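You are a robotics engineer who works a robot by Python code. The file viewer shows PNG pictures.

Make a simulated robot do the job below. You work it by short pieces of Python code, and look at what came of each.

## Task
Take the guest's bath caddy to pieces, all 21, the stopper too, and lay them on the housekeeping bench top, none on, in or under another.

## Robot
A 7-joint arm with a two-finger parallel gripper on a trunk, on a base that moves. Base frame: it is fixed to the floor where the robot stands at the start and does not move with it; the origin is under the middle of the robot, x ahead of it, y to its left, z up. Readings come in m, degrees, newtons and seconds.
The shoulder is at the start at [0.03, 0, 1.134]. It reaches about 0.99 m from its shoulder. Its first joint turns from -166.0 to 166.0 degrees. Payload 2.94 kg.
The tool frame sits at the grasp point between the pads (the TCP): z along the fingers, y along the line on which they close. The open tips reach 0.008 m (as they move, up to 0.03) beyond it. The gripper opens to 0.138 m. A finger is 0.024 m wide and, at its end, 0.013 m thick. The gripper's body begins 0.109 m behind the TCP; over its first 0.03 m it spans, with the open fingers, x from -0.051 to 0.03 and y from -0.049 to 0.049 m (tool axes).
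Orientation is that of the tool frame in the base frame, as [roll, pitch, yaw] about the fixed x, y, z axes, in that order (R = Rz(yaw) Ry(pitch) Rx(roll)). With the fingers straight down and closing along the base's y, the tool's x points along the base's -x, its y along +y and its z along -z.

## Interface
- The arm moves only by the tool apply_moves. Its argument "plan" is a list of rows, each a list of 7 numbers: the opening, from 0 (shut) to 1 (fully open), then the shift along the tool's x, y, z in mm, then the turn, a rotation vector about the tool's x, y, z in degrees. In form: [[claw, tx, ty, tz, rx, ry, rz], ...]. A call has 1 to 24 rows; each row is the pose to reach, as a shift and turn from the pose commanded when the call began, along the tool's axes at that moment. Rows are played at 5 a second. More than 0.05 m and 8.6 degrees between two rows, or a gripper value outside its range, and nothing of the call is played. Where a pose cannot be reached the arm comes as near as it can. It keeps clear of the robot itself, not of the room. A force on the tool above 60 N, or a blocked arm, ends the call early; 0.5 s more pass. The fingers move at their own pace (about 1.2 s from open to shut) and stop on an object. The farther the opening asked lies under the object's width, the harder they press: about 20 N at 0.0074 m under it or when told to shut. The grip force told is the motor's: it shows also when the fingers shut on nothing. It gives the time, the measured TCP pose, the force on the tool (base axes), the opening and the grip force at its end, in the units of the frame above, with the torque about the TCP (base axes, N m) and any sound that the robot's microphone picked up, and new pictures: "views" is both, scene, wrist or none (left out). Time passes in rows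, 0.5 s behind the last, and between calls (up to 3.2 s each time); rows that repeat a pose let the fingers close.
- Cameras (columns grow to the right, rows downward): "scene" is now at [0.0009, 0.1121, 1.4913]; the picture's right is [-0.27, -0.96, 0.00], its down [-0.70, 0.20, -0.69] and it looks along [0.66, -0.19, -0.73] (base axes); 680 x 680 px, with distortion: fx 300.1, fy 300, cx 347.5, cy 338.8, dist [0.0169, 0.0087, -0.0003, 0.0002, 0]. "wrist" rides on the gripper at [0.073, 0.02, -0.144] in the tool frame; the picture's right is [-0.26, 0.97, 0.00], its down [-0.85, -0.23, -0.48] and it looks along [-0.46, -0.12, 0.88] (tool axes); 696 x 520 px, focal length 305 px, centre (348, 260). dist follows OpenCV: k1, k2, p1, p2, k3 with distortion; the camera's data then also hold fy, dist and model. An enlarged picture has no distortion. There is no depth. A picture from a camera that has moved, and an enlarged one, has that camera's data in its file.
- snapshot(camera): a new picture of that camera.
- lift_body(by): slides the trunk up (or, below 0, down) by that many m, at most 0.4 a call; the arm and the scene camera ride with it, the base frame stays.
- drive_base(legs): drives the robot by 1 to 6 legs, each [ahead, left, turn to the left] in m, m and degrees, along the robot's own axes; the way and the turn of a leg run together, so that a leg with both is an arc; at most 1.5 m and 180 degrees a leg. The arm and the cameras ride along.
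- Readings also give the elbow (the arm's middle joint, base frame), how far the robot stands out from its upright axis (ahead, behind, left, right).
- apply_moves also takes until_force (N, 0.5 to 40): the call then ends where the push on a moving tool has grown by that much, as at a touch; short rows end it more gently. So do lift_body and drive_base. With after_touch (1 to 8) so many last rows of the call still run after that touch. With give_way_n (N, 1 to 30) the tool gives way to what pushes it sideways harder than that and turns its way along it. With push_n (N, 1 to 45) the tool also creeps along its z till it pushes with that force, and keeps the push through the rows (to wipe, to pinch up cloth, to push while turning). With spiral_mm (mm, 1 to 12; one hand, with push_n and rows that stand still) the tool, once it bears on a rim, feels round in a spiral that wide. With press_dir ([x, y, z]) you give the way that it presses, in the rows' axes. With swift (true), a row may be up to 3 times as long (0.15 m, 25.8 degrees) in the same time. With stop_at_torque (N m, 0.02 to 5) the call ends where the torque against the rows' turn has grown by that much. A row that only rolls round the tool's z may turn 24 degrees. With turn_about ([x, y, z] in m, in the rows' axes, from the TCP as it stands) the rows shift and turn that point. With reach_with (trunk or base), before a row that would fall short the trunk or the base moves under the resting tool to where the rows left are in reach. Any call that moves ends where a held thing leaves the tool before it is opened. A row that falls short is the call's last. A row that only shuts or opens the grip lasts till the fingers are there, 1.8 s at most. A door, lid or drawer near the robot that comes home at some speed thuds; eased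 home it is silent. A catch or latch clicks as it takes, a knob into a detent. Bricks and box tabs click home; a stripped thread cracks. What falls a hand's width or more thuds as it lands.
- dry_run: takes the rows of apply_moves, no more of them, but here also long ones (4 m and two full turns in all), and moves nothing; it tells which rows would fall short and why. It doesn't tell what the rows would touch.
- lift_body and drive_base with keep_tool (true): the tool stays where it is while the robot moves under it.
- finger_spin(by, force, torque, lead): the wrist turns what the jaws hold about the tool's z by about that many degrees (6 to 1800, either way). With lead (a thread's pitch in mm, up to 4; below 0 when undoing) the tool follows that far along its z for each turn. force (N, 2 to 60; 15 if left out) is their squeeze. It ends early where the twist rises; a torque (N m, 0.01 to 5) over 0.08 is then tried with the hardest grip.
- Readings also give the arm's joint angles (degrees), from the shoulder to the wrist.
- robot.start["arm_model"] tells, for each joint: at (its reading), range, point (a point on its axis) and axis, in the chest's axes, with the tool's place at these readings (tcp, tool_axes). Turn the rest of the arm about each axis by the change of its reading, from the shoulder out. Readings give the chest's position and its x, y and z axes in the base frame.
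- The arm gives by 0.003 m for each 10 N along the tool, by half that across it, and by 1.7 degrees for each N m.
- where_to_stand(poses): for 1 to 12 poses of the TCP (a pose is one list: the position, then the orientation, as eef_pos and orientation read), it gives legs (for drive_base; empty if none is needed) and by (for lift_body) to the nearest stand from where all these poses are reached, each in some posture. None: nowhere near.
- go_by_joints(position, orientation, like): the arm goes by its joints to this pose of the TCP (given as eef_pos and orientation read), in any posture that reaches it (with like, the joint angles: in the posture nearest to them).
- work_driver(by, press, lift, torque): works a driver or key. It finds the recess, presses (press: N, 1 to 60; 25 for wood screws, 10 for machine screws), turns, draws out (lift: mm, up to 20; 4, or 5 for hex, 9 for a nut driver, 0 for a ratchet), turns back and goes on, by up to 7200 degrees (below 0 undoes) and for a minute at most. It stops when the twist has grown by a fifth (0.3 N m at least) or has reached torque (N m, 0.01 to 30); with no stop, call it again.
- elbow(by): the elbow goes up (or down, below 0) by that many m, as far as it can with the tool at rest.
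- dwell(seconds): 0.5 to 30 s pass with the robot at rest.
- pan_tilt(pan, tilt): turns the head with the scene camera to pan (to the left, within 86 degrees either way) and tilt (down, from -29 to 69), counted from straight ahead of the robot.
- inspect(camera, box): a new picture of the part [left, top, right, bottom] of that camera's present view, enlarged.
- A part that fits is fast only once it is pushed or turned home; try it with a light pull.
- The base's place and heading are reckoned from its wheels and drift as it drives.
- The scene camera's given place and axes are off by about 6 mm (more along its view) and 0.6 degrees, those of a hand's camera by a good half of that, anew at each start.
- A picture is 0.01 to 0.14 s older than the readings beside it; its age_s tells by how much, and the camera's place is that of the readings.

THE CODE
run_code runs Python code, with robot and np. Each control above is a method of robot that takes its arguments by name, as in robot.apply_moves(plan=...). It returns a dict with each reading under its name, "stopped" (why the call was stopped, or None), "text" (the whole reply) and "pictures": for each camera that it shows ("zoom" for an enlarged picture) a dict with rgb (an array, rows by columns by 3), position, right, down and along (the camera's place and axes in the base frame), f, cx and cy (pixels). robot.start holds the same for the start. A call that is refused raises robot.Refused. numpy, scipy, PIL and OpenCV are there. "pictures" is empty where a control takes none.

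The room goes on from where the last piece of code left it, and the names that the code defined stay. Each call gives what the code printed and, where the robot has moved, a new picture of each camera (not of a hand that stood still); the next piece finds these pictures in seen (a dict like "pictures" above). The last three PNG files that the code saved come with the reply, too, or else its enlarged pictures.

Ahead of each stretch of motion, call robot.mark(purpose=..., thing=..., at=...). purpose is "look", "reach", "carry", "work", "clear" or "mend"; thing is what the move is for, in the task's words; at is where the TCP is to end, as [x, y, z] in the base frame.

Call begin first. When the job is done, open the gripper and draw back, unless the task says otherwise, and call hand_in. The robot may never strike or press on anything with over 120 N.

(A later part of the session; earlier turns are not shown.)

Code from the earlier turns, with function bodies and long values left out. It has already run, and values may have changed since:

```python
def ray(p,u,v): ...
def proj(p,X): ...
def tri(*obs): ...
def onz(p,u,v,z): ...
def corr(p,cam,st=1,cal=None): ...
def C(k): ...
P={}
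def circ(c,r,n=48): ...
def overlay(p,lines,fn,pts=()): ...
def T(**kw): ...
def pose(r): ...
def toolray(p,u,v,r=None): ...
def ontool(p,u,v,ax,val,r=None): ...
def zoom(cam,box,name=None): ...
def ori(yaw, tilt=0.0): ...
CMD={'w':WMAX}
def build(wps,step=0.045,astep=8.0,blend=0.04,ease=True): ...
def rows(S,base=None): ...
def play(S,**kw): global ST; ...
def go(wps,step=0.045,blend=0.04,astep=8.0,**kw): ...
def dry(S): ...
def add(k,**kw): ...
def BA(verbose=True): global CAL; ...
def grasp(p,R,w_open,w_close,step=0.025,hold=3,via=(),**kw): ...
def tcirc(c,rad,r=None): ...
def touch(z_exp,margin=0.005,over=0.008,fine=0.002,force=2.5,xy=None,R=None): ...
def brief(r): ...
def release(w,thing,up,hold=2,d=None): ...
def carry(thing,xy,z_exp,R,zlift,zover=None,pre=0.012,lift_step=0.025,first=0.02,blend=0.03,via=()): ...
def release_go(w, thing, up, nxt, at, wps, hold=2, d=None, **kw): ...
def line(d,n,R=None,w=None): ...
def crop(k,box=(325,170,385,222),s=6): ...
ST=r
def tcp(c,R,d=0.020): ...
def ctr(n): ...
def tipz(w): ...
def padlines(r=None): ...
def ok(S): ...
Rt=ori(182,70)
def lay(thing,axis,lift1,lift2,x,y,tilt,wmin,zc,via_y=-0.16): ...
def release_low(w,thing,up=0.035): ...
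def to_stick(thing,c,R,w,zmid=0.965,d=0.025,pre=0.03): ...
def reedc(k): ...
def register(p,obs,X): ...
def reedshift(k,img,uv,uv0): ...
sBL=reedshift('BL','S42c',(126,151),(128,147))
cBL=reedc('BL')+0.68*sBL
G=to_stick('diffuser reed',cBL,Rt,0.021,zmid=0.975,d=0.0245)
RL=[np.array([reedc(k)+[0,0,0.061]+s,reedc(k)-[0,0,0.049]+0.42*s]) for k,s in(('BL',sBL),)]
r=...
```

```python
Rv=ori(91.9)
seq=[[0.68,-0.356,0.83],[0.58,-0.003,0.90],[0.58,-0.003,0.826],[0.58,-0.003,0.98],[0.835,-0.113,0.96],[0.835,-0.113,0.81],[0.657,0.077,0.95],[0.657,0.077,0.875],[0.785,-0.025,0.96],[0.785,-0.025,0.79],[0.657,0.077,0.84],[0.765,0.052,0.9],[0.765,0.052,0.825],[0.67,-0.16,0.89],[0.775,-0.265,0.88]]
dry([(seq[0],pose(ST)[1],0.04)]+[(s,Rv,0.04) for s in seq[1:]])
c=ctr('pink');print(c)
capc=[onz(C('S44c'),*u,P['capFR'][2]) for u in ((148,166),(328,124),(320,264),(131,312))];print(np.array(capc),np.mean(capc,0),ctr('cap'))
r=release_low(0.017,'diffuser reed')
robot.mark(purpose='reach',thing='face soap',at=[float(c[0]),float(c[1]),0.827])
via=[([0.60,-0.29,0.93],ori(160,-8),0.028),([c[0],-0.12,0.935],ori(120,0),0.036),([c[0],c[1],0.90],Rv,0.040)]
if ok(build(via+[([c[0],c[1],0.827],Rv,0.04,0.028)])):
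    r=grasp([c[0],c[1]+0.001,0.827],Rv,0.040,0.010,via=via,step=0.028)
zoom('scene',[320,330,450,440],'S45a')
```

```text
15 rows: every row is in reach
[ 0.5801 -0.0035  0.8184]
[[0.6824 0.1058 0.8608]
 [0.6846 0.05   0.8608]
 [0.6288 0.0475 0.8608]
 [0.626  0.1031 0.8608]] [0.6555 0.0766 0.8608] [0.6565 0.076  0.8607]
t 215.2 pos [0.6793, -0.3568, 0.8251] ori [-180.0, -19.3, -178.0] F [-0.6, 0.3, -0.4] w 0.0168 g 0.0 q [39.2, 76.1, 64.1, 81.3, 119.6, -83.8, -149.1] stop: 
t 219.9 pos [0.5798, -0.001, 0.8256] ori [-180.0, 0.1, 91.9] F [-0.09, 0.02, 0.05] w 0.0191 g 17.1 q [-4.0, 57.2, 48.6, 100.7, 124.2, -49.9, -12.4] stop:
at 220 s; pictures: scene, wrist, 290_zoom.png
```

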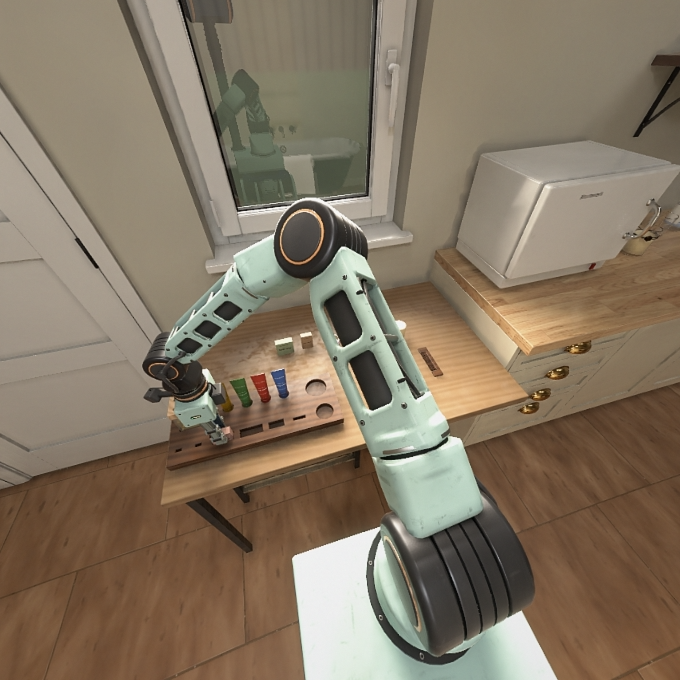

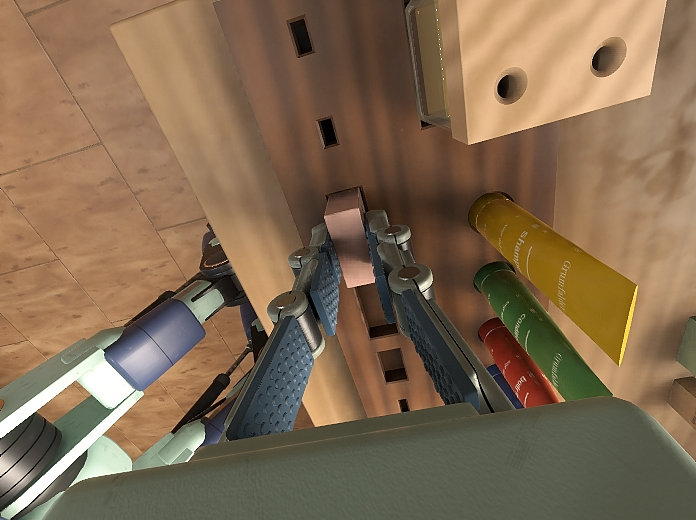

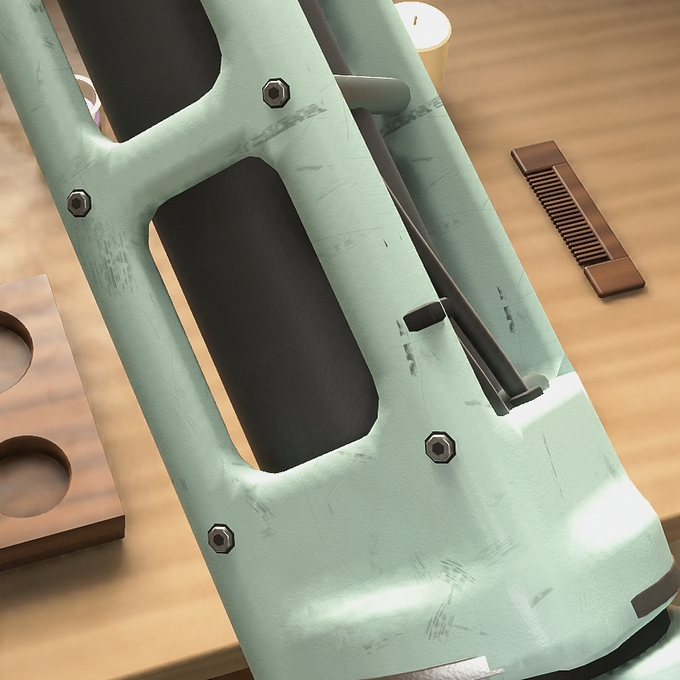

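```python
pw=corr(seen['wrist'],'w'); print('cap corners',onz(pw,469,143,.8608),onz(pw,651,93,.8608),'yel',onz(pw,637,285,.894),onz(pw,620,367,.894))
o,d=ray(C('S44c'),339,291); print('cap lower edge',o+d*(0.6288-o[0])/d[0])
ze=ST['eef_pos'][2]-0.0135
r=carry('face soap',(0.838,-0.108),ze,Rv,0.982,0.965,blend=0.04)
if not r['stopped'] and r['width']>0.017:
    r=touch(ze,margin=0.004)
    if r['stopped']:
        r=release(0.042,'face soap',0.05)
        robot.mark(purpose='reach',thing='diffuser cap',at=[0.656,0.077,0.877])
        r=go([([0.78,-0.03,0.955],Rv,0.066),([0.656,0.077,0.96],Rv,0.078),([0.656,0.077,0.905],Rv,0.078,0.03)])
zoom('wrist',[220,110,500,330],'W46a'); zoom('scene',[130,350,230,450],'S46a')
cq=np.array(capc+capc[:1]); 
overlay(C('W46a'),[cq,cq-[0,0,.018]]+padlines(),'o1.png');overlay(C('S46a'),[cq,cq-[0,0,.018]]+padlines(),'o2.png')
```

```text
cap corners [0.6305 0.051  0.8608] [0.6864 0.0531 0.8608] yel [0.6664 0.0067 0.894 ] [ 0.6681 -0.0289  0.894 ]
cap lower edge [0.6288 0.0474 0.8446]
t 224.2 pos [0.8381, -0.1073, 0.8253] ori [-180.0, 0.1, 91.9] F [-0.7, 0.1, -0.2] w 0.0191 g 16.5 q [-1.0, 79.4, 51.4, 43.7, 126.5, -73.2, -56.0] stop: 
t 226.0 pos [0.8388, -0.1091, 0.8123] ori [-180.0, 0.1, 91.9] F [-0.3, -0.6, 0.2] w 0.0191 g 16.8 q [-1.0, 80.5, 51.2, 43.4, 126.1, -72.4, -56.1] stop: stopped in row 6: the force on the tool changed by as much as was asked; the commanded pose now lies on the ro
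t 227.9 pos [0.8381, -0.1085, 0.8634] ori [-180.0, 0.1, 91.9] F [0.0, 0.6, -0.6] w 0.0424 g 0.2 q [-0.3, 76.2, 52.7, 44.6, 127.1, -76.0, -55.9] stop: 
t 230.2 pos [0.6557, 0.0777, 0.9034] ori [180.0, 0.0, 91.7] F [0.3, -0.4, 0.1] w 0.0765 g 0.1 q [-11.3, 63.6, 55.5, 72.0, 128.1, -69.9, -23.5] stop:
at 230 s; pictures: scene, wrist, o1.png, o2.png
```

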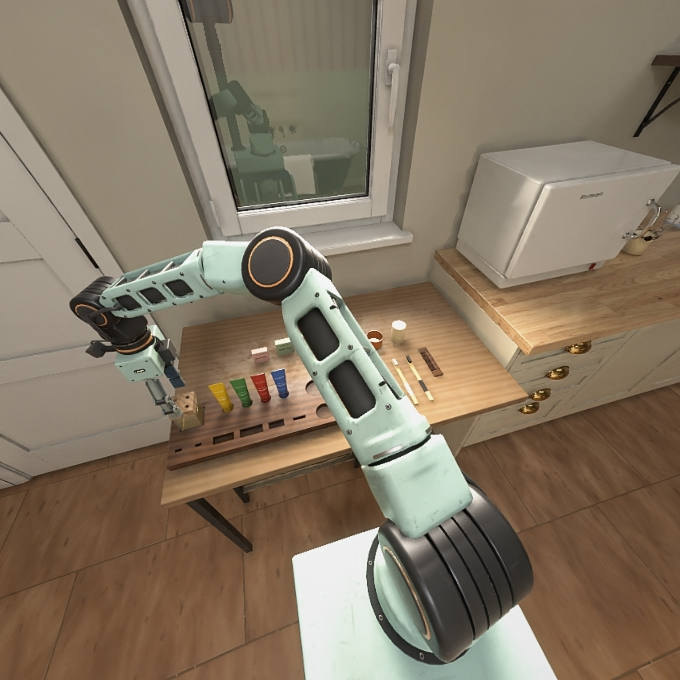

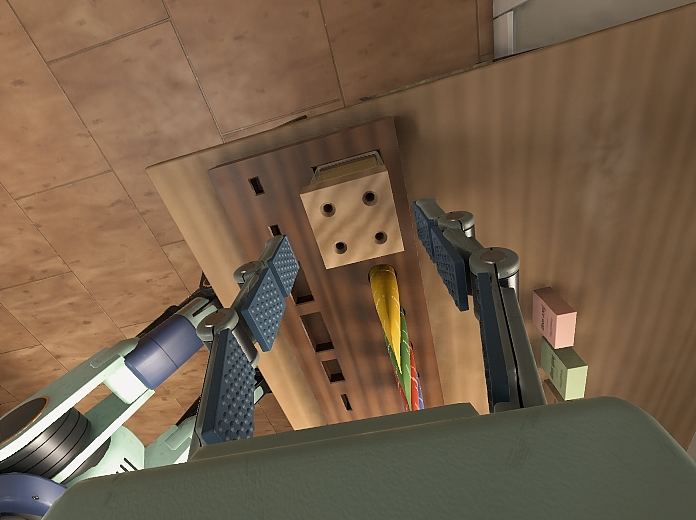

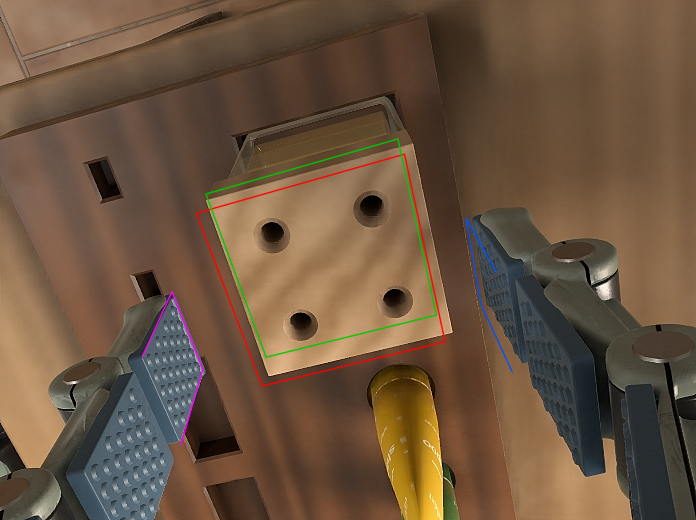

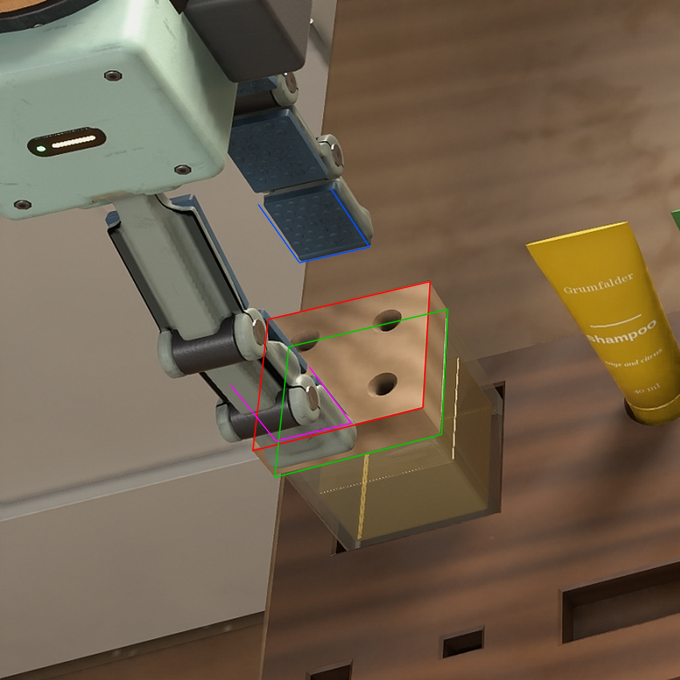

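```python
cc=[T(W46a=a,S44c=b) for a,b in [((208,200),(131,312)),((414,144),(148,166)),((452,333),(328,124)),((269,376),(320,264))]]
cm=np.mean([c[0] for c in cc],0);print(cm,[c[1] for c in cc])
zg=float(np.clip(cm[2],0.858,0.862))-0.012+0.0297
r=grasp([0.6572,0.079,zg],ori(92.3),0.0765,0.048,step=0.018)
p,R=pose(ST)
robot.mark(purpose='carry',thing='diffuser cap',at=[0.785,-0.025,0.80])
if 0.053<r['width']<0.059: r=go([(p+[0,0,0.012],R,0.048,0.008)])
zoom('wrist',[220,110,500,330],'W47a'); zoom('scene',[140,365,220,445],'S47a')
```

```text
[0.6582 0.0779 0.8576] [[0.3, 0.3], [0.4, 0.4], [0.3, 0.3], [0.1, 0.1]]
t 232.4 pos [0.6579, 0.0777, 0.8763] ori [180.0, 0.0, 92.3] F [-0.1, -0.02, 0.17] w 0.056 g 19.6 q [-11.9, 66.0, 54.4, 71.7, 126.7, -67.8, -23.6] stop: 
t 233.3 pos [0.6578, 0.077, 0.8871] ori [180.0, 0.0, 92.3] F [-0.3, 0.5, 0.0] w 0.056 g 19.9 q [-11.7, 65.0, 55.0, 71.6, 127.3, -68.9, -23.8] stop:
at 233 s; pictures: scene, wrist, 301_zoom.png, 302_zoom.png
```

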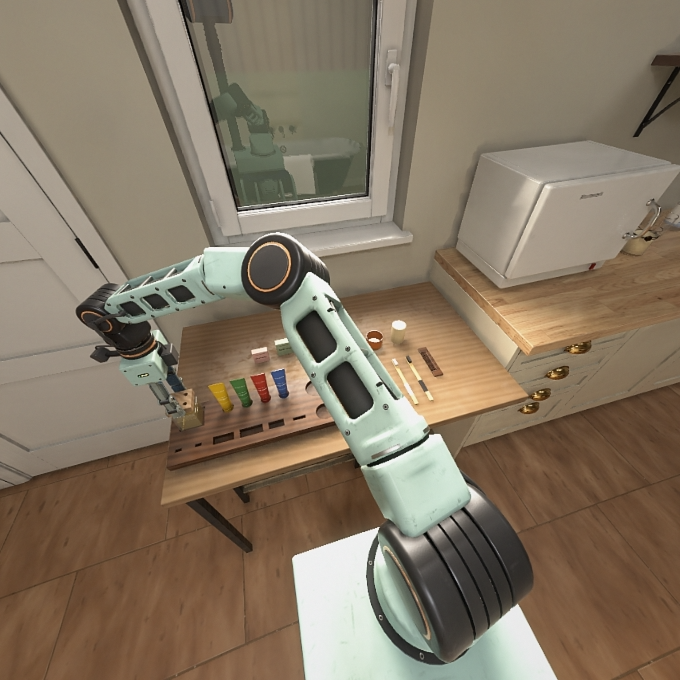

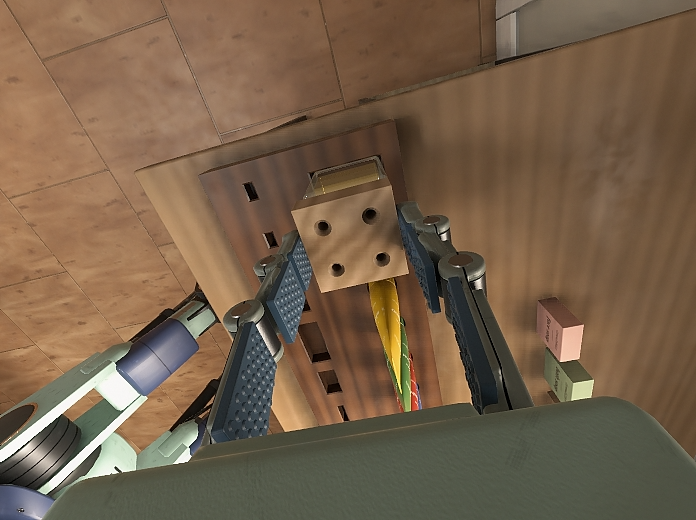

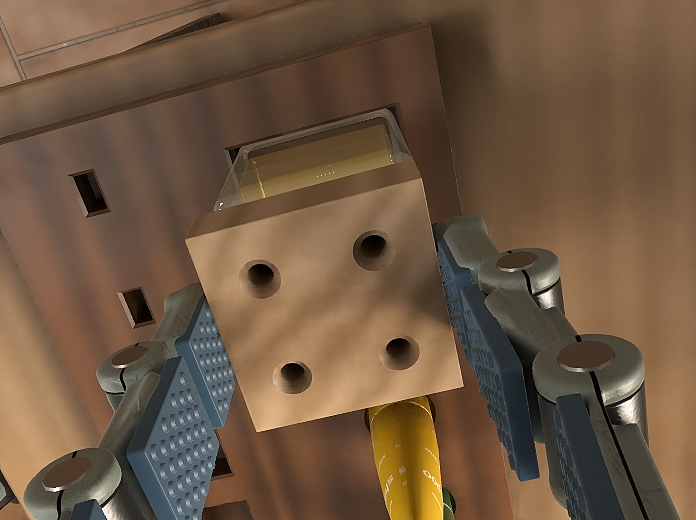

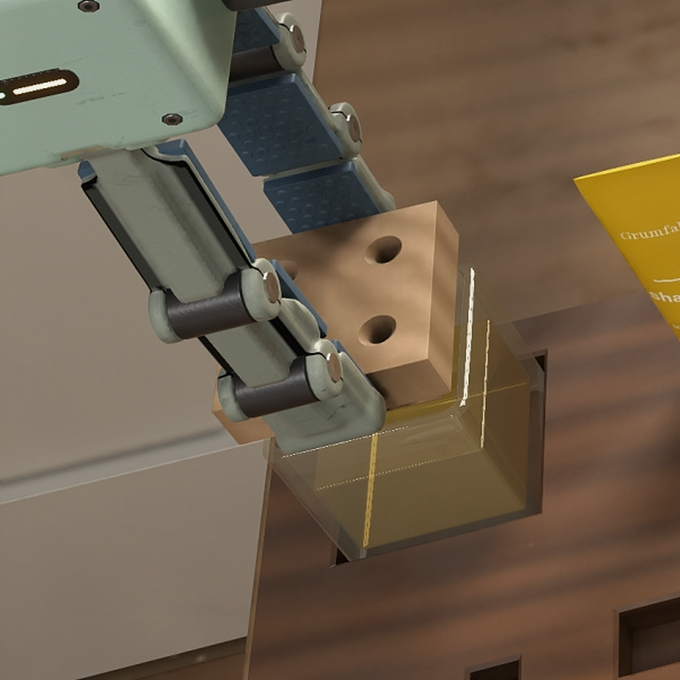

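```python
r=carry('diffuser cap',(0.787,-0.027),0.802,Rv,0.955,0.93,pre=0.018,first=0,blend=0.03,via=[([0.75,0.04,0.95],Rv,0.048)])
if not r['stopped'] and r['width']>0.053: r=touch(0.802,margin=0.007,over=0.012)
zoom('scene',[150,340,290,450],'S48a')
```

```text
t 236.2 pos [0.7883, -0.0257, 0.8206] ori [-179.9, 0.0, 92.3] F [0.3, 0.9, -0.5] w 0.056 g 19.9 q [-6.1, 77.0, 51.2, 51.8, 126.1, -70.1, -45.1] stop: 
t 238.5 pos [0.7875, -0.0256, 0.8006] ori [180.0, 0.0, 92.3] F [0.2, 0.9, -0.1] w 0.056 g 19.9 q [-6.5, 78.9, 50.8, 51.1, 125.4, -68.8, -45.2] stop: stopped in row 9: the force on the tool changed by as much as was asked; the commanded pose now lies on the ro
at 238 s; pictures: scene, wrist, 306_zoom.png
```

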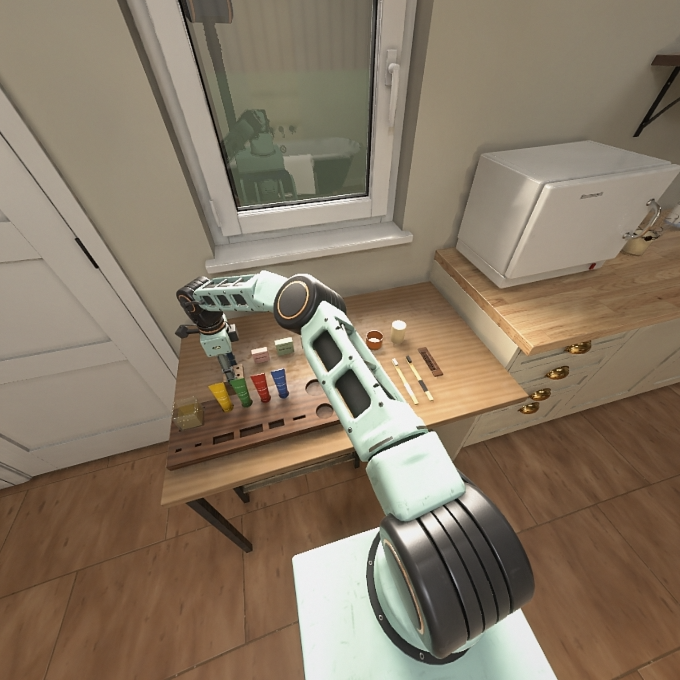

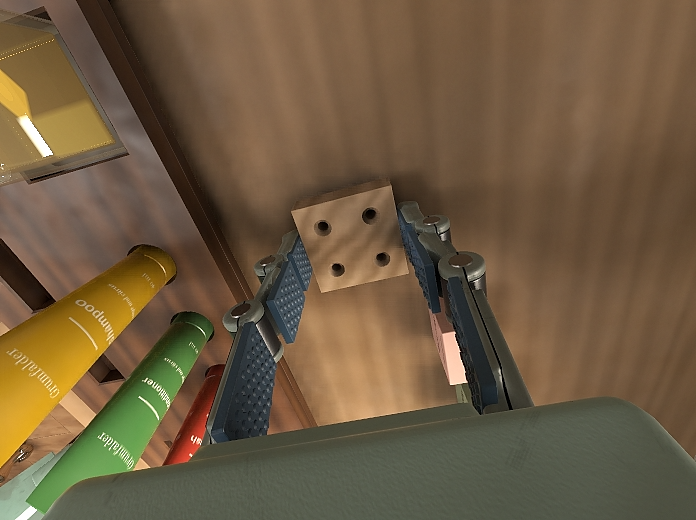

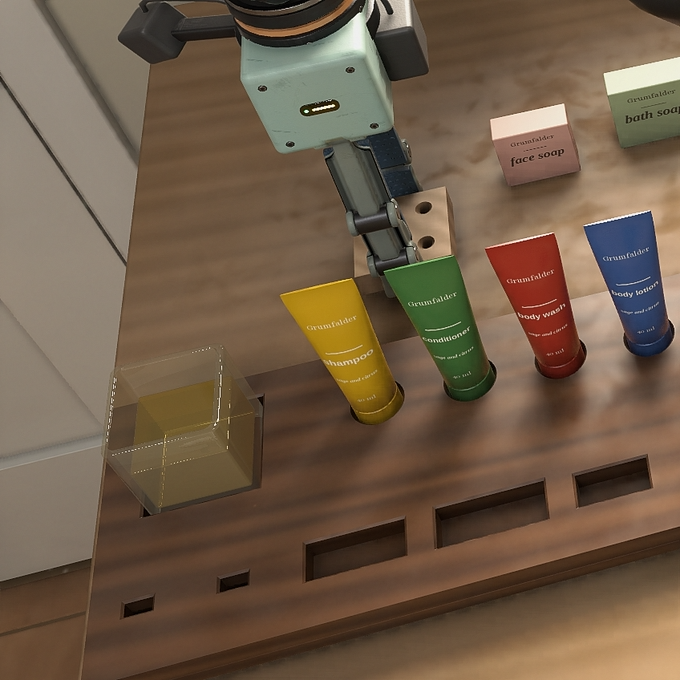

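```python
r=release(0.076,'diffuser cap',0.04)
robot.mark(purpose='reach',thing='diffuser bottle',at=[0.658,0.077,0.843])
r=grasp([0.6578,0.077,0.843],ori(92.2),0.078,0.048,via=[([0.75,0.055,0.915],Rv,0.078),([0.6578,0.077,0.915],ori(92.2),0.078)],step=0.025)
zoom('wrist',[220,110,500,330],'W49a')
if not r['stopped'] and 0.053<r['width']<0.059:
    p,R=pose(ST); ze=p[2]-0.0135; w=0.048
    robot.mark(purpose='carry',thing='diffuser bottle',at=[0.765,0.06,float(ze)])
    S=build([(p+[0,0,0.02],R,w,0.011),(p+[0,0,0.042],R,w,0.015),([0.765,0.06,p[2]+0.042],R,w,0.02),([0.765,0.06,ze+0.011],R,w,0.016)],blend=0.018)
    if ok(S):
        r=play(S)
        if not r['stopped'] and r['width']>0.053: r=touch(ze,margin=0.004,force=4.0)
zoom('scene',[150,330,290,450],'S49a')
```

```text
t 240.2 pos [0.7882, -0.026, 0.842] ori [180.0, 0.0, 92.3] F [-0.1, -0.3, -0.3] w 0.0763 g 0.2 q [-5.6, 75.3, 52.2, 52.3, 126.4, -71.7, -45.1] stop: 
t 243.4 pos [0.6572, 0.0784, 0.8422] ori [-179.9, 0.1, 91.8] F [0.68, 0.0, 0.15] w 0.0561 g 19.9 q [-12.4, 68.8, 52.8, 71.7, 125.2, -65.0, -22.4] stop: 
t 246.5 pos [0.7642, 0.0592, 0.8409] ori [-179.9, 0.1, 91.8] F [-1.0, -0.7, -1.8] w 0.0561 g 19.0 q [-17.4, 79.8, 53.4, 39.7, 125.6, -76.3, -42.1] stop: 
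t 248.3 pos [0.7644, 0.06, 0.829] ori [-179.8, 0.1, 91.8] F [-0.1, 0.1, -2.1] w 0.0561 g 20.0 q [-17.6, 80.9, 53.3, 39.2, 125.3, -75.5, -42.3] stop: stopped in row 7: the force on the tool changed by as much as was asked; the commanded pose now lies on the ro
at 248 s; pictures: scene, wrist, 310_zoom.png, 314_zoom.png
```

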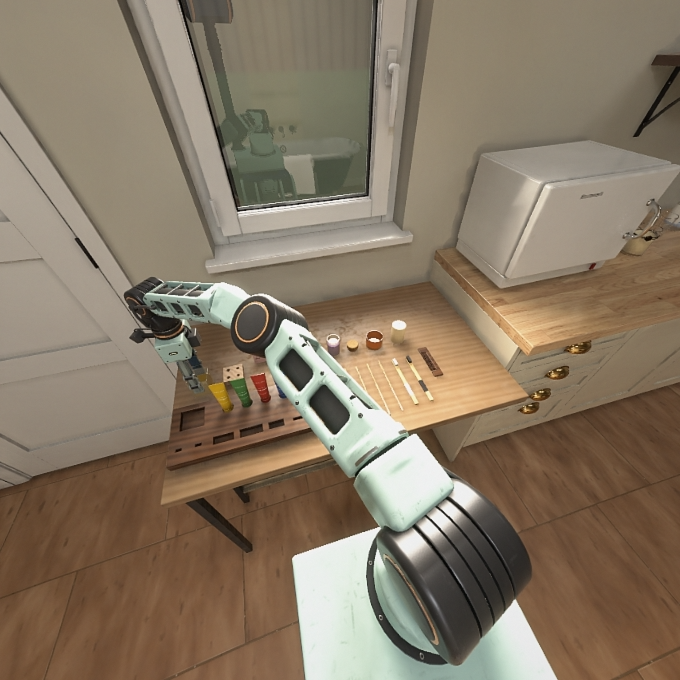

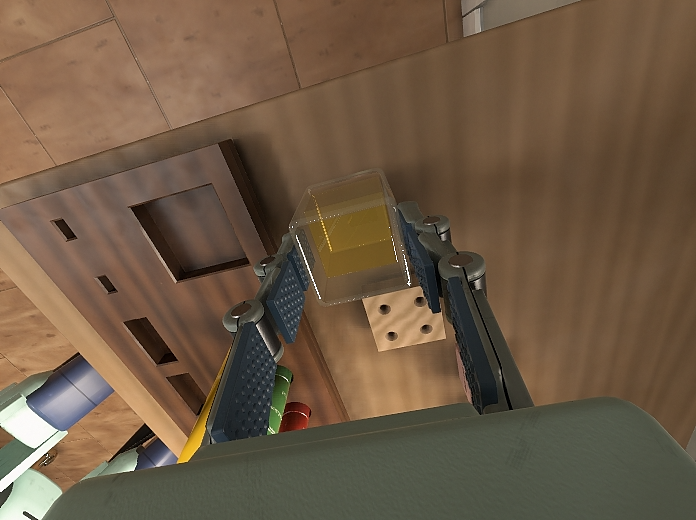

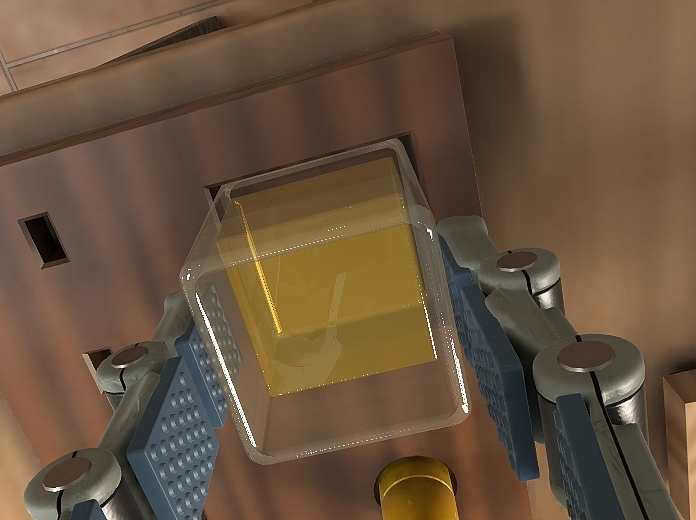

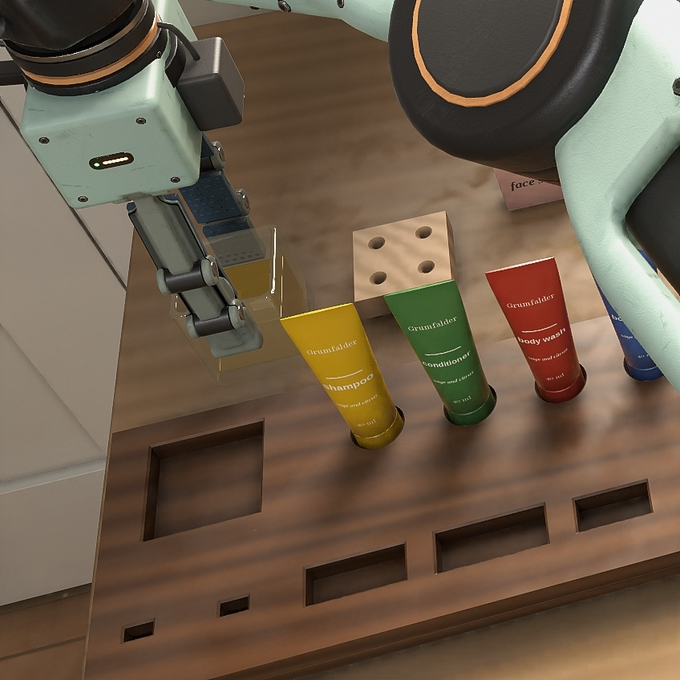

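```python
def tubec(n): return (P[n+'L']+P[n+'R'])/2+[0.001,0.001,0]
r=release(0.076,'diffuser bottle',0.06)
c=tubec('blue');print(c)
robot.mark(purpose='reach',thing='body lotion tube',at=[float(c[0]),float(c[1]),0.891])
r=grasp([c[0],c[1],0.891],Rv,0.034,0.004,via=[([0.745,0.01,0.96],Rv,0.06),([c[0],c[1],0.965],Rv,0.034)],step=0.025)
zoom('wrist',[240,130,480,330],'W50a'); zoom('scene',[240,340,320,420],'S50a')
```

```text
t 250.3 pos [0.7645, 0.0589, 0.888] ori [-179.9, 0.0, 91.7] F [-0.6, -0.6, -0.8] w 0.0762 g 0.1 q [-17.0, 76.1, 55.0, 39.7, 126.4, -80.2, -42.3] stop: 
[ 0.672  -0.1614  0.8938]
t 253.9 pos [0.6741, -0.1617, 0.8913] ori [180.0, -0.2, 92.4] F [-0.38, 0.08, -0.07] w 0.0125 g 12.6 q [22.6, 54.9, 58.8, 99.7, 125.4, -59.0, -35.0] stop:
at 254 s; pictures: scene, wrist, 318_zoom.png, 319_zoom.png
```

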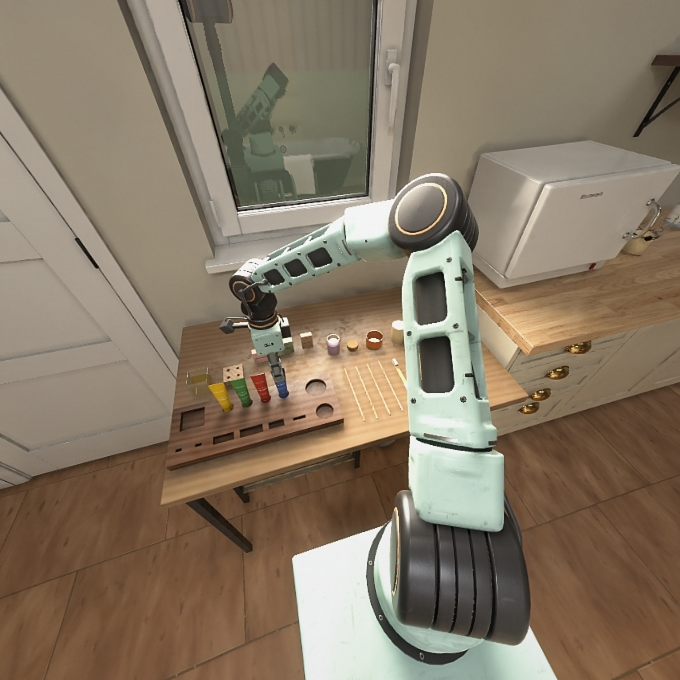

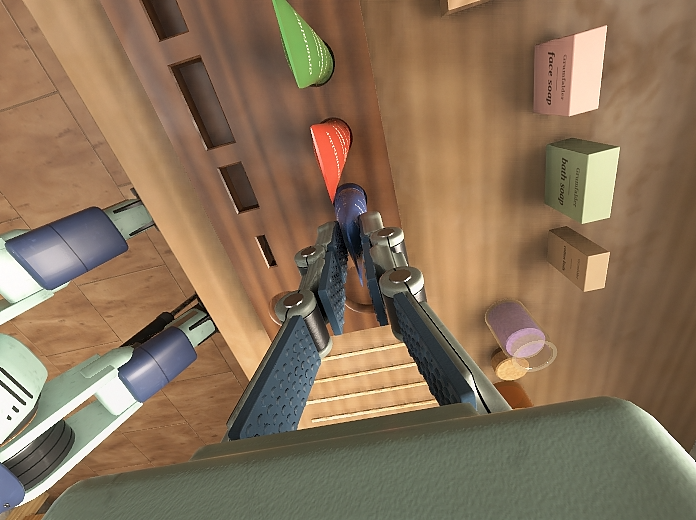

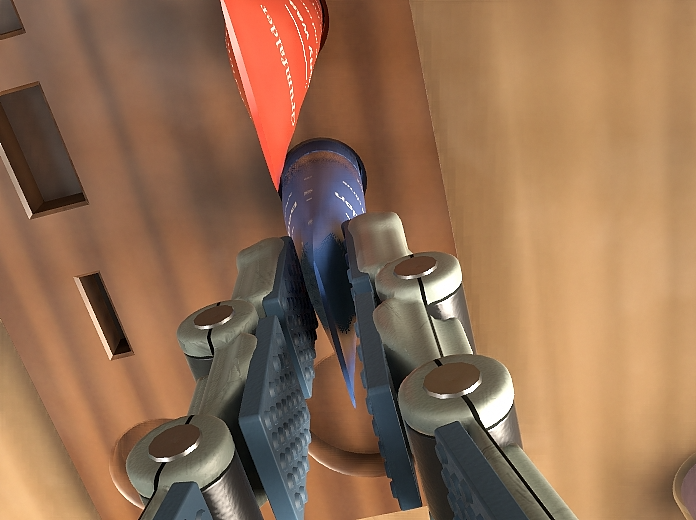

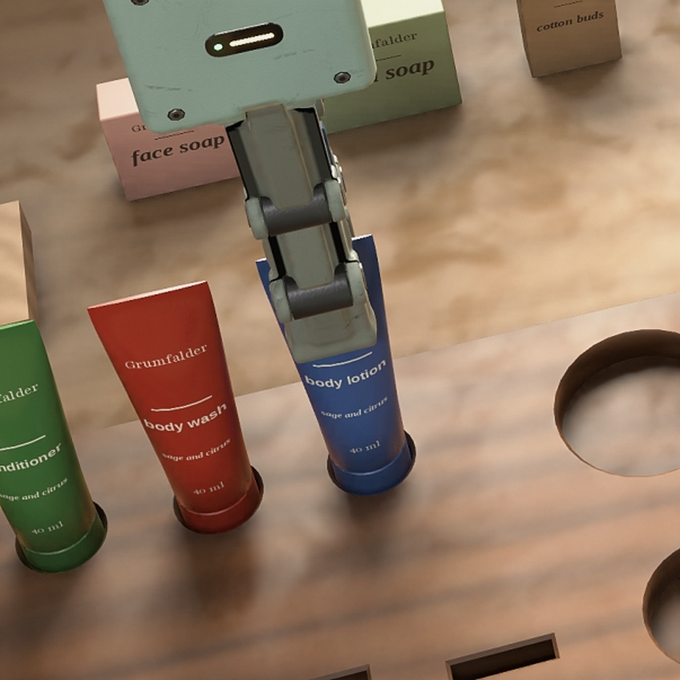

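```python
def tube_carry(thing,xy):
    p,R=pose(ST); ze=p[2]-0.0135; w=CMD['w']
    robot.mark(purpose='carry',thing=thing,at=[xy[0],xy[1],float(ze)])
    r=go([(p+[0,0,0.02],R,w,0.014),(p+[0,0,0.042],R,w,0.02),([*xy,p[2]+0.042],R,w,0.032),([*xy,ze+0.011],R,w,0.022)],blend=0.018)
    return r,ze
def tube_overlay(name):
    zoom('wrist',[270,150,440,320],name); t,R=pose(ST); g=t+R.apply([0,0,0.028])
    overlay(C(name),[circ(g-[0,0,0.0905],0.0115),circ(g-[0,0,0.072],0.0115)]+padlines(),name+'.png')
r,ze=tube_carry('body lotion tube',(0.775,-0.262))
zoom('scene',[275,325,355,405],'S51a'); t,R=pose(ST); g=t+R.apply([0,0,0.028])
overlay(C('S51a'),[circ(g-[0,0,0.0905],0.0115)]+padlines(),'o1.png'); tube_overlay('W51a')
```

```text
t 256.6 pos [0.7739, -0.2612, 0.889] ori [180.0, -0.2, 92.4] F [-0.1, 0.3, -0.5] w 0.0125 g 13.7 q [27.1, 62.9, 57.3, 79.9, 125.5, -66.8, -54.6] stop:
at 257 s; pictures: scene, wrist, o1.png, W51a.png
```

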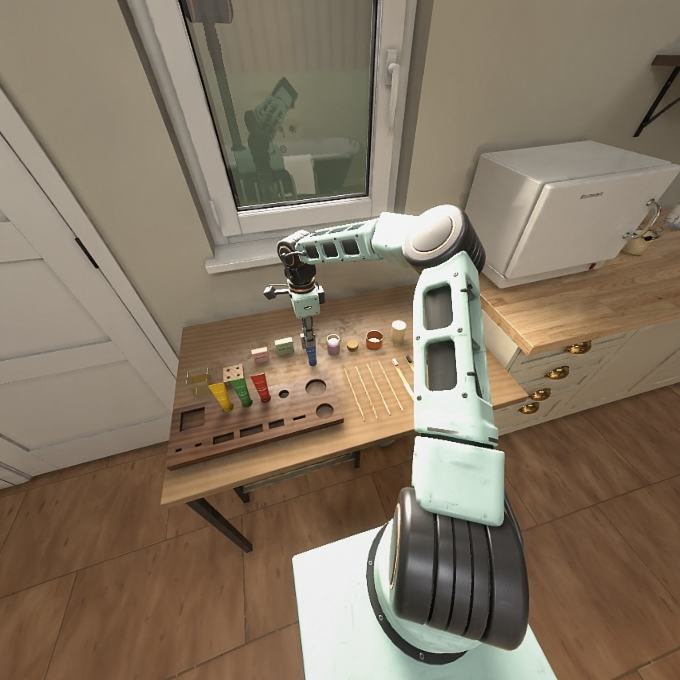

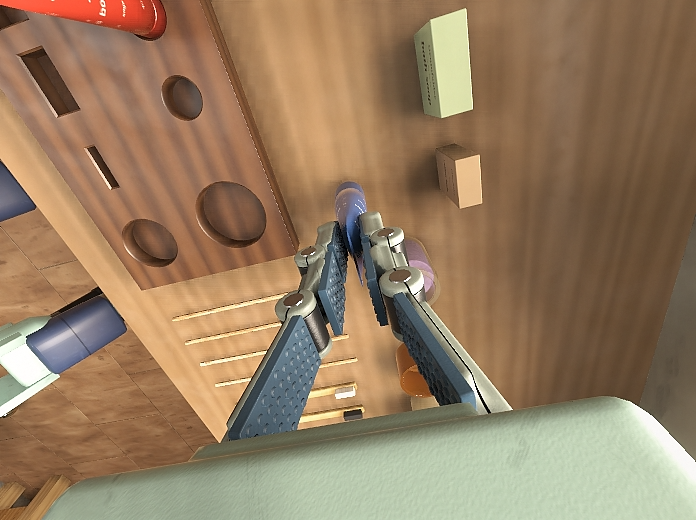

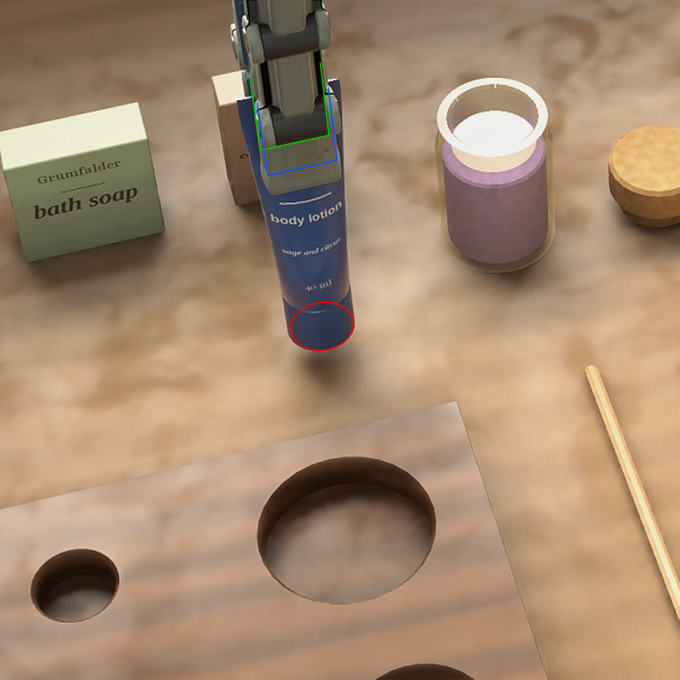

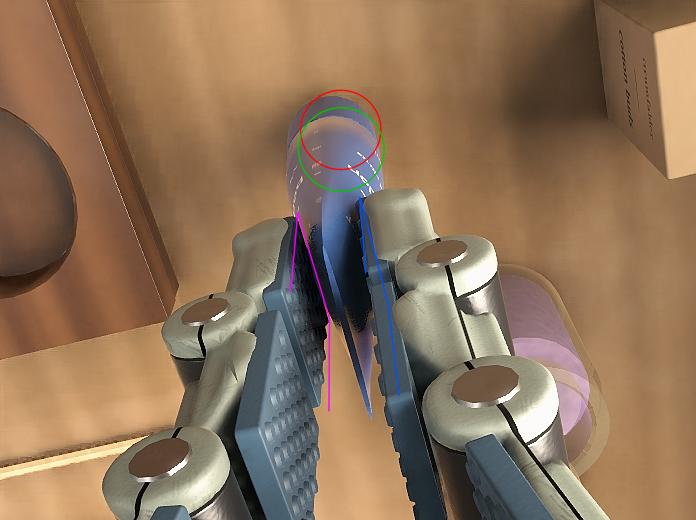

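```python
def tube_release(thing):
    p,R=pose(ST)
    robot.mark(purpose='clear',thing=thing,at=[float(x) for x in p+[0,0,0.055]])
    CMD['w']=0.034
    return play([(p,R,0.016),(p,R,0.022),(p,R,0.034)]+build([(p+[0,0,0.055],R,0.034,0.03)]))
r=touch(ze,margin=0.004,force=2.2)
if r['stopped']: r=tube_release('body lotion tube')
zoom('scene',[240,310,350,420],'S52a')
```

```text
t 258.3 pos [0.7738, -0.261, 0.8774] ori [180.0, -0.2, 92.4] F [0.3, 0.2, 0.5] w 0.0125 g 13.5 q [26.8, 63.8, 56.7, 80.0, 124.8, -65.8, -54.3] stop: stopped in row 6: the force on the tool changed by as much as was asked; the commanded pose now lies on the ro
t 260.8 pos [0.7738, -0.2612, 0.9334] ori [180.0, -0.2, 92.4] F [-0.6, -0.4, -0.2] w 0.0336 g 0.0 q [27.8, 59.6, 59.7, 78.8, 128.0, -70.7, -55.9] stop:
at 261 s; pictures: scene, wrist, 327_zoom.png
```

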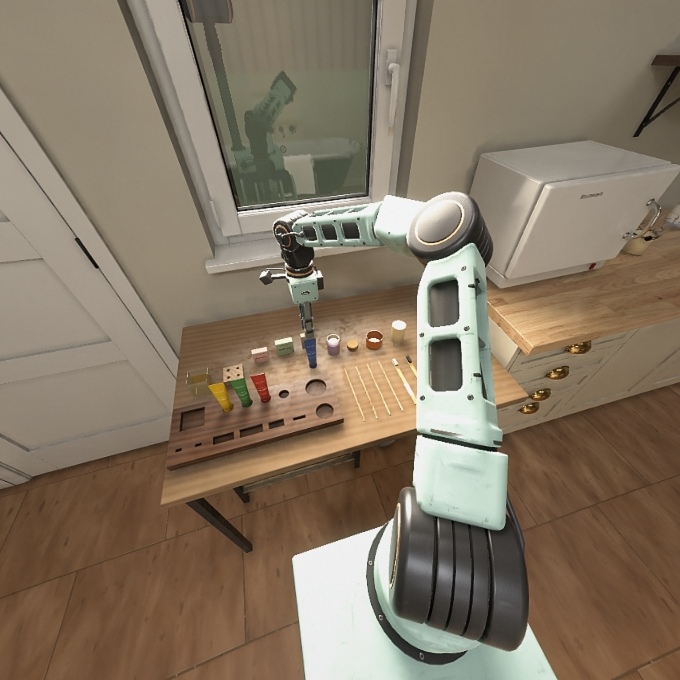

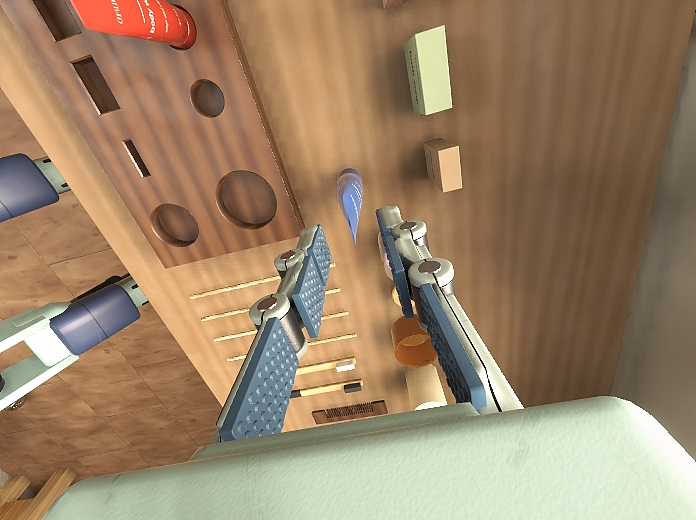

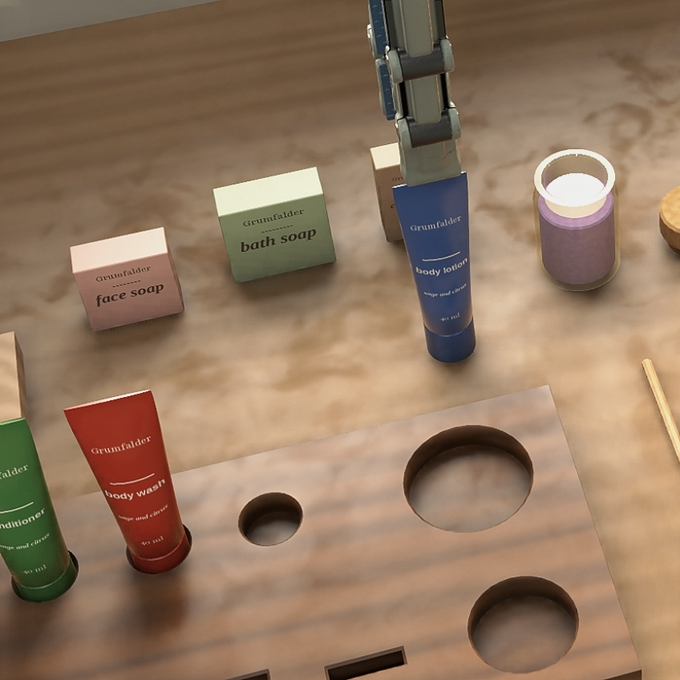

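```python
def do_tube(n,thing,xy):
    c=tubec(n)-[0.0008,0,0]
    robot.mark(purpose='reach',thing=thing,at=[float(c[0]),float(c[1]),0.891])
    r=grasp([c[0],c[1],0.891],Rv,0.034,0.004,via=[([c[0],c[1],0.962],Rv,0.034)],step=0.022)
    if r['stopped'] or not 0.009<r['width']<0.016: return False
    r,ze=tube_carry(thing,xy)
    if r['stopped'] or r['width']<0.009: return False
    tube_overlay('Wt_'+n)
    r=touch(ze,margin=0.004,force=2.2)
    if not r['stopped'] or abs(r['eef_pos'][2]-ze)>0.004: return False
    tube_release(thing); return True
print(do_tube('red','body wash tube',(0.773,-0.207)))
zoom('scene',[200,310,340,430],'S53a');overlay(C('S53a'),[],'o1.png')
```

```text
t 264.1 pos [0.6709, -0.1109, 0.8891] ori [179.9, 0.1, 91.9] F [0.12, 0.34, 0.14] w 0.0125 g 16.9 q [15.4, 56.1, 57.9, 96.1, 125.6, -60.1, -30.4] stop: 
t 266.7 pos [0.7736, -0.208, 0.8881] ori [179.9, 0.1, 91.9] F [0.5, -1.2, -1.3] w 0.0125 g 16.2 q [20.9, 63.4, 56.7, 78.3, 125.6, -67.0, -49.5] stop: 
t 268.3 pos [0.7722, -0.2082, 0.8748] ori [179.8, 0.1, 91.9] F [-0.3, 0.3, 0.3] w 0.0125 g 16.1 q [20.7, 64.3, 56.1, 78.4, 125.0, -66.0, -49.2] stop: stopped in row 6: the force on the tool changed by as much as was asked; the commanded pose now lies on the ro
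t 271.0 pos [0.7732, -0.2082, 0.932] ori [179.8, 0.1, 91.9] F [0.1, -0.1, 0.2] w 0.0345 g 0.0 q [21.6, 60.1, 59.0, 77.1, 128.0, -71.0, -50.9] stop: 
True
at 271 s; pictures: scene, wrist, Wt_red.png, o1.png
```

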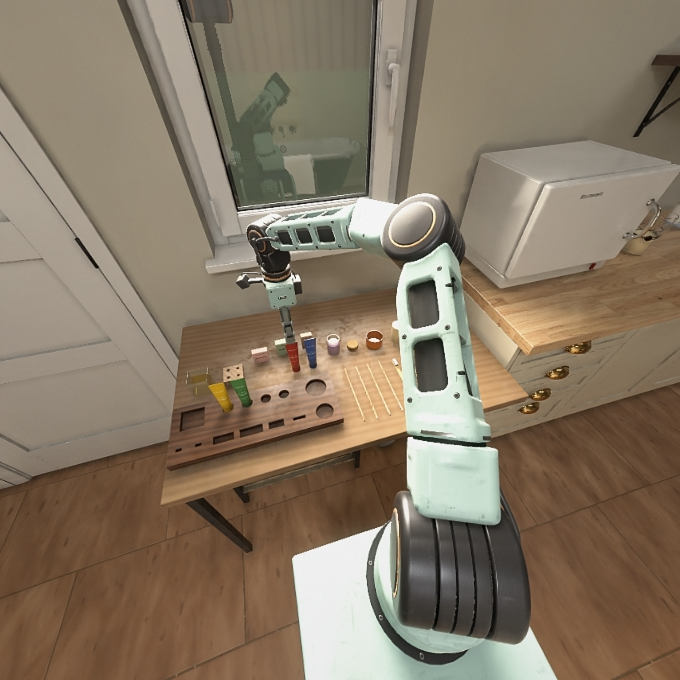

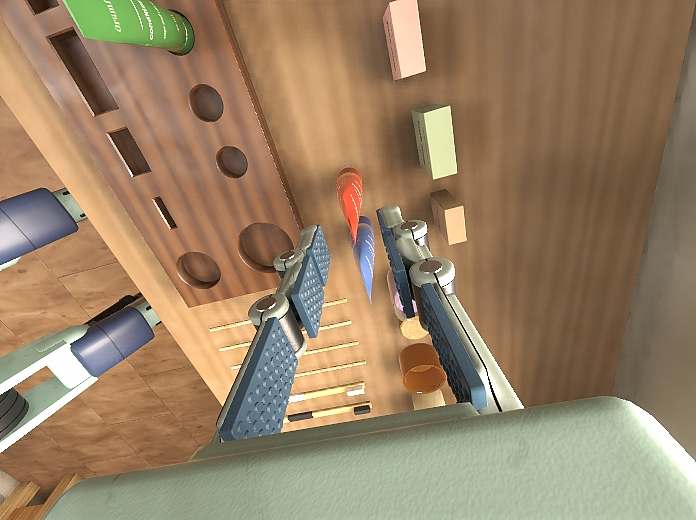

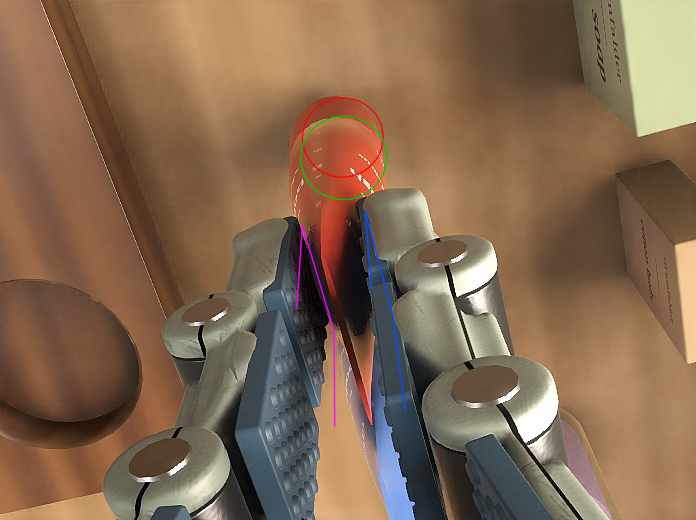

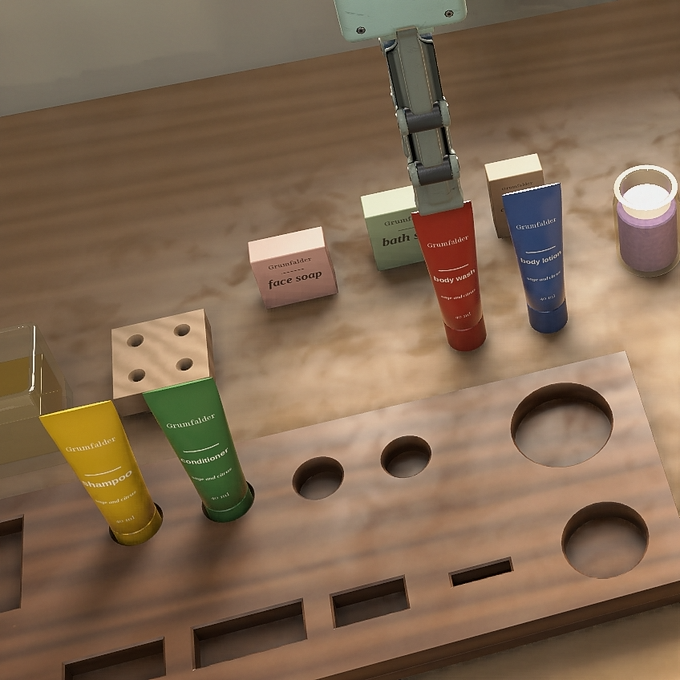

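```python
a=do_tube('green','conditioner tube',(0.771,-0.153));print(a)
if a: print(do_tube('yel','shampoo tube',(0.769,-0.098)))
zoom('scene',[170,310,350,470],'S54a');overlay(C('S54a'),[],'o1.png')
```

```text
t 274.2 pos [0.668, -0.0608, 0.8909] ori [-179.9, 0.0, 91.9] F [0.12, -0.35, 0.28] w 0.0126 g 12.6 q [8.6, 58.0, 57.5, 91.3, 126.1, -62.2, -27.5] stop: 
t 276.9 pos [0.7695, -0.1558, 0.8884] ori [-179.9, 0.2, 91.9] F [0.0, -0.7, -0.5] w 0.0126 g 13.7 q [14.6, 64.5, 56.5, 75.0, 126.0, -68.5, -45.9] stop: 
t 278.7 pos [0.7701, -0.1539, 0.8766] ori [-180.0, -0.2, 91.9] F [-0.4, 0.3, 0.0] w 0.0126 g 13.2 q [14.4, 65.4, 55.9, 75.0, 125.4, -67.5, -45.7] stop: stopped in row 6: the force on the tool changed by as much as was asked; the commanded pose now lies on the ro
t 281.2 pos [0.7709, -0.1537, 0.9317] ori [-180.0, -0.2, 91.9] F [0.4, -0.3, -0.3] w 0.0336 g 0.0 q [15.0, 61.5, 58.6, 73.5, 128.1, -72.5, -47.2] stop: 
True
t 284.4 pos [0.666, -0.0121, 0.8919] ori [-179.8, 0.3, 91.8] F [-0.01, -0.24, 0.07] w 0.012 g 15.6 q [1.7, 60.3, 57.0, 85.1, 126.3, -64.9, -25.3] stop: 
t 287.1 pos [0.7694, -0.0992, 0.8885] ori [-179.8, 0.4, 91.8] F [-0.3, -0.1, -1.6] w 0.012 g 16.1 q [7.4, 66.4, 56.2, 69.6, 125.9, -70.5, -42.9] stop: 
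t 288.6 pos [0.7685, -0.0985, 0.8789] ori [-179.9, 0.3, 91.8] F [0.4, 0.4, 0.1] w 0.012 g 15.7 q [7.2, 67.2, 55.7, 69.6, 125.5, -69.7, -42.7] stop: stopped in row 5: the force on the tool changed by as much as was asked; the commanded pose now lies on the ro
t 291.1 pos [0.7682, -0.0979, 0.9342] ori [-179.9, 0.3, 91.8] F [-0.1, 0.4, -0.5] w 0.0341 g 0.1 q [7.8, 63.1, 58.3, 68.5, 128.0, -74.6, -43.9] stop: 
True
at 291 s; pictures: scene, wrist, Wt_green.png, Wt_yel.png, o1.png
```

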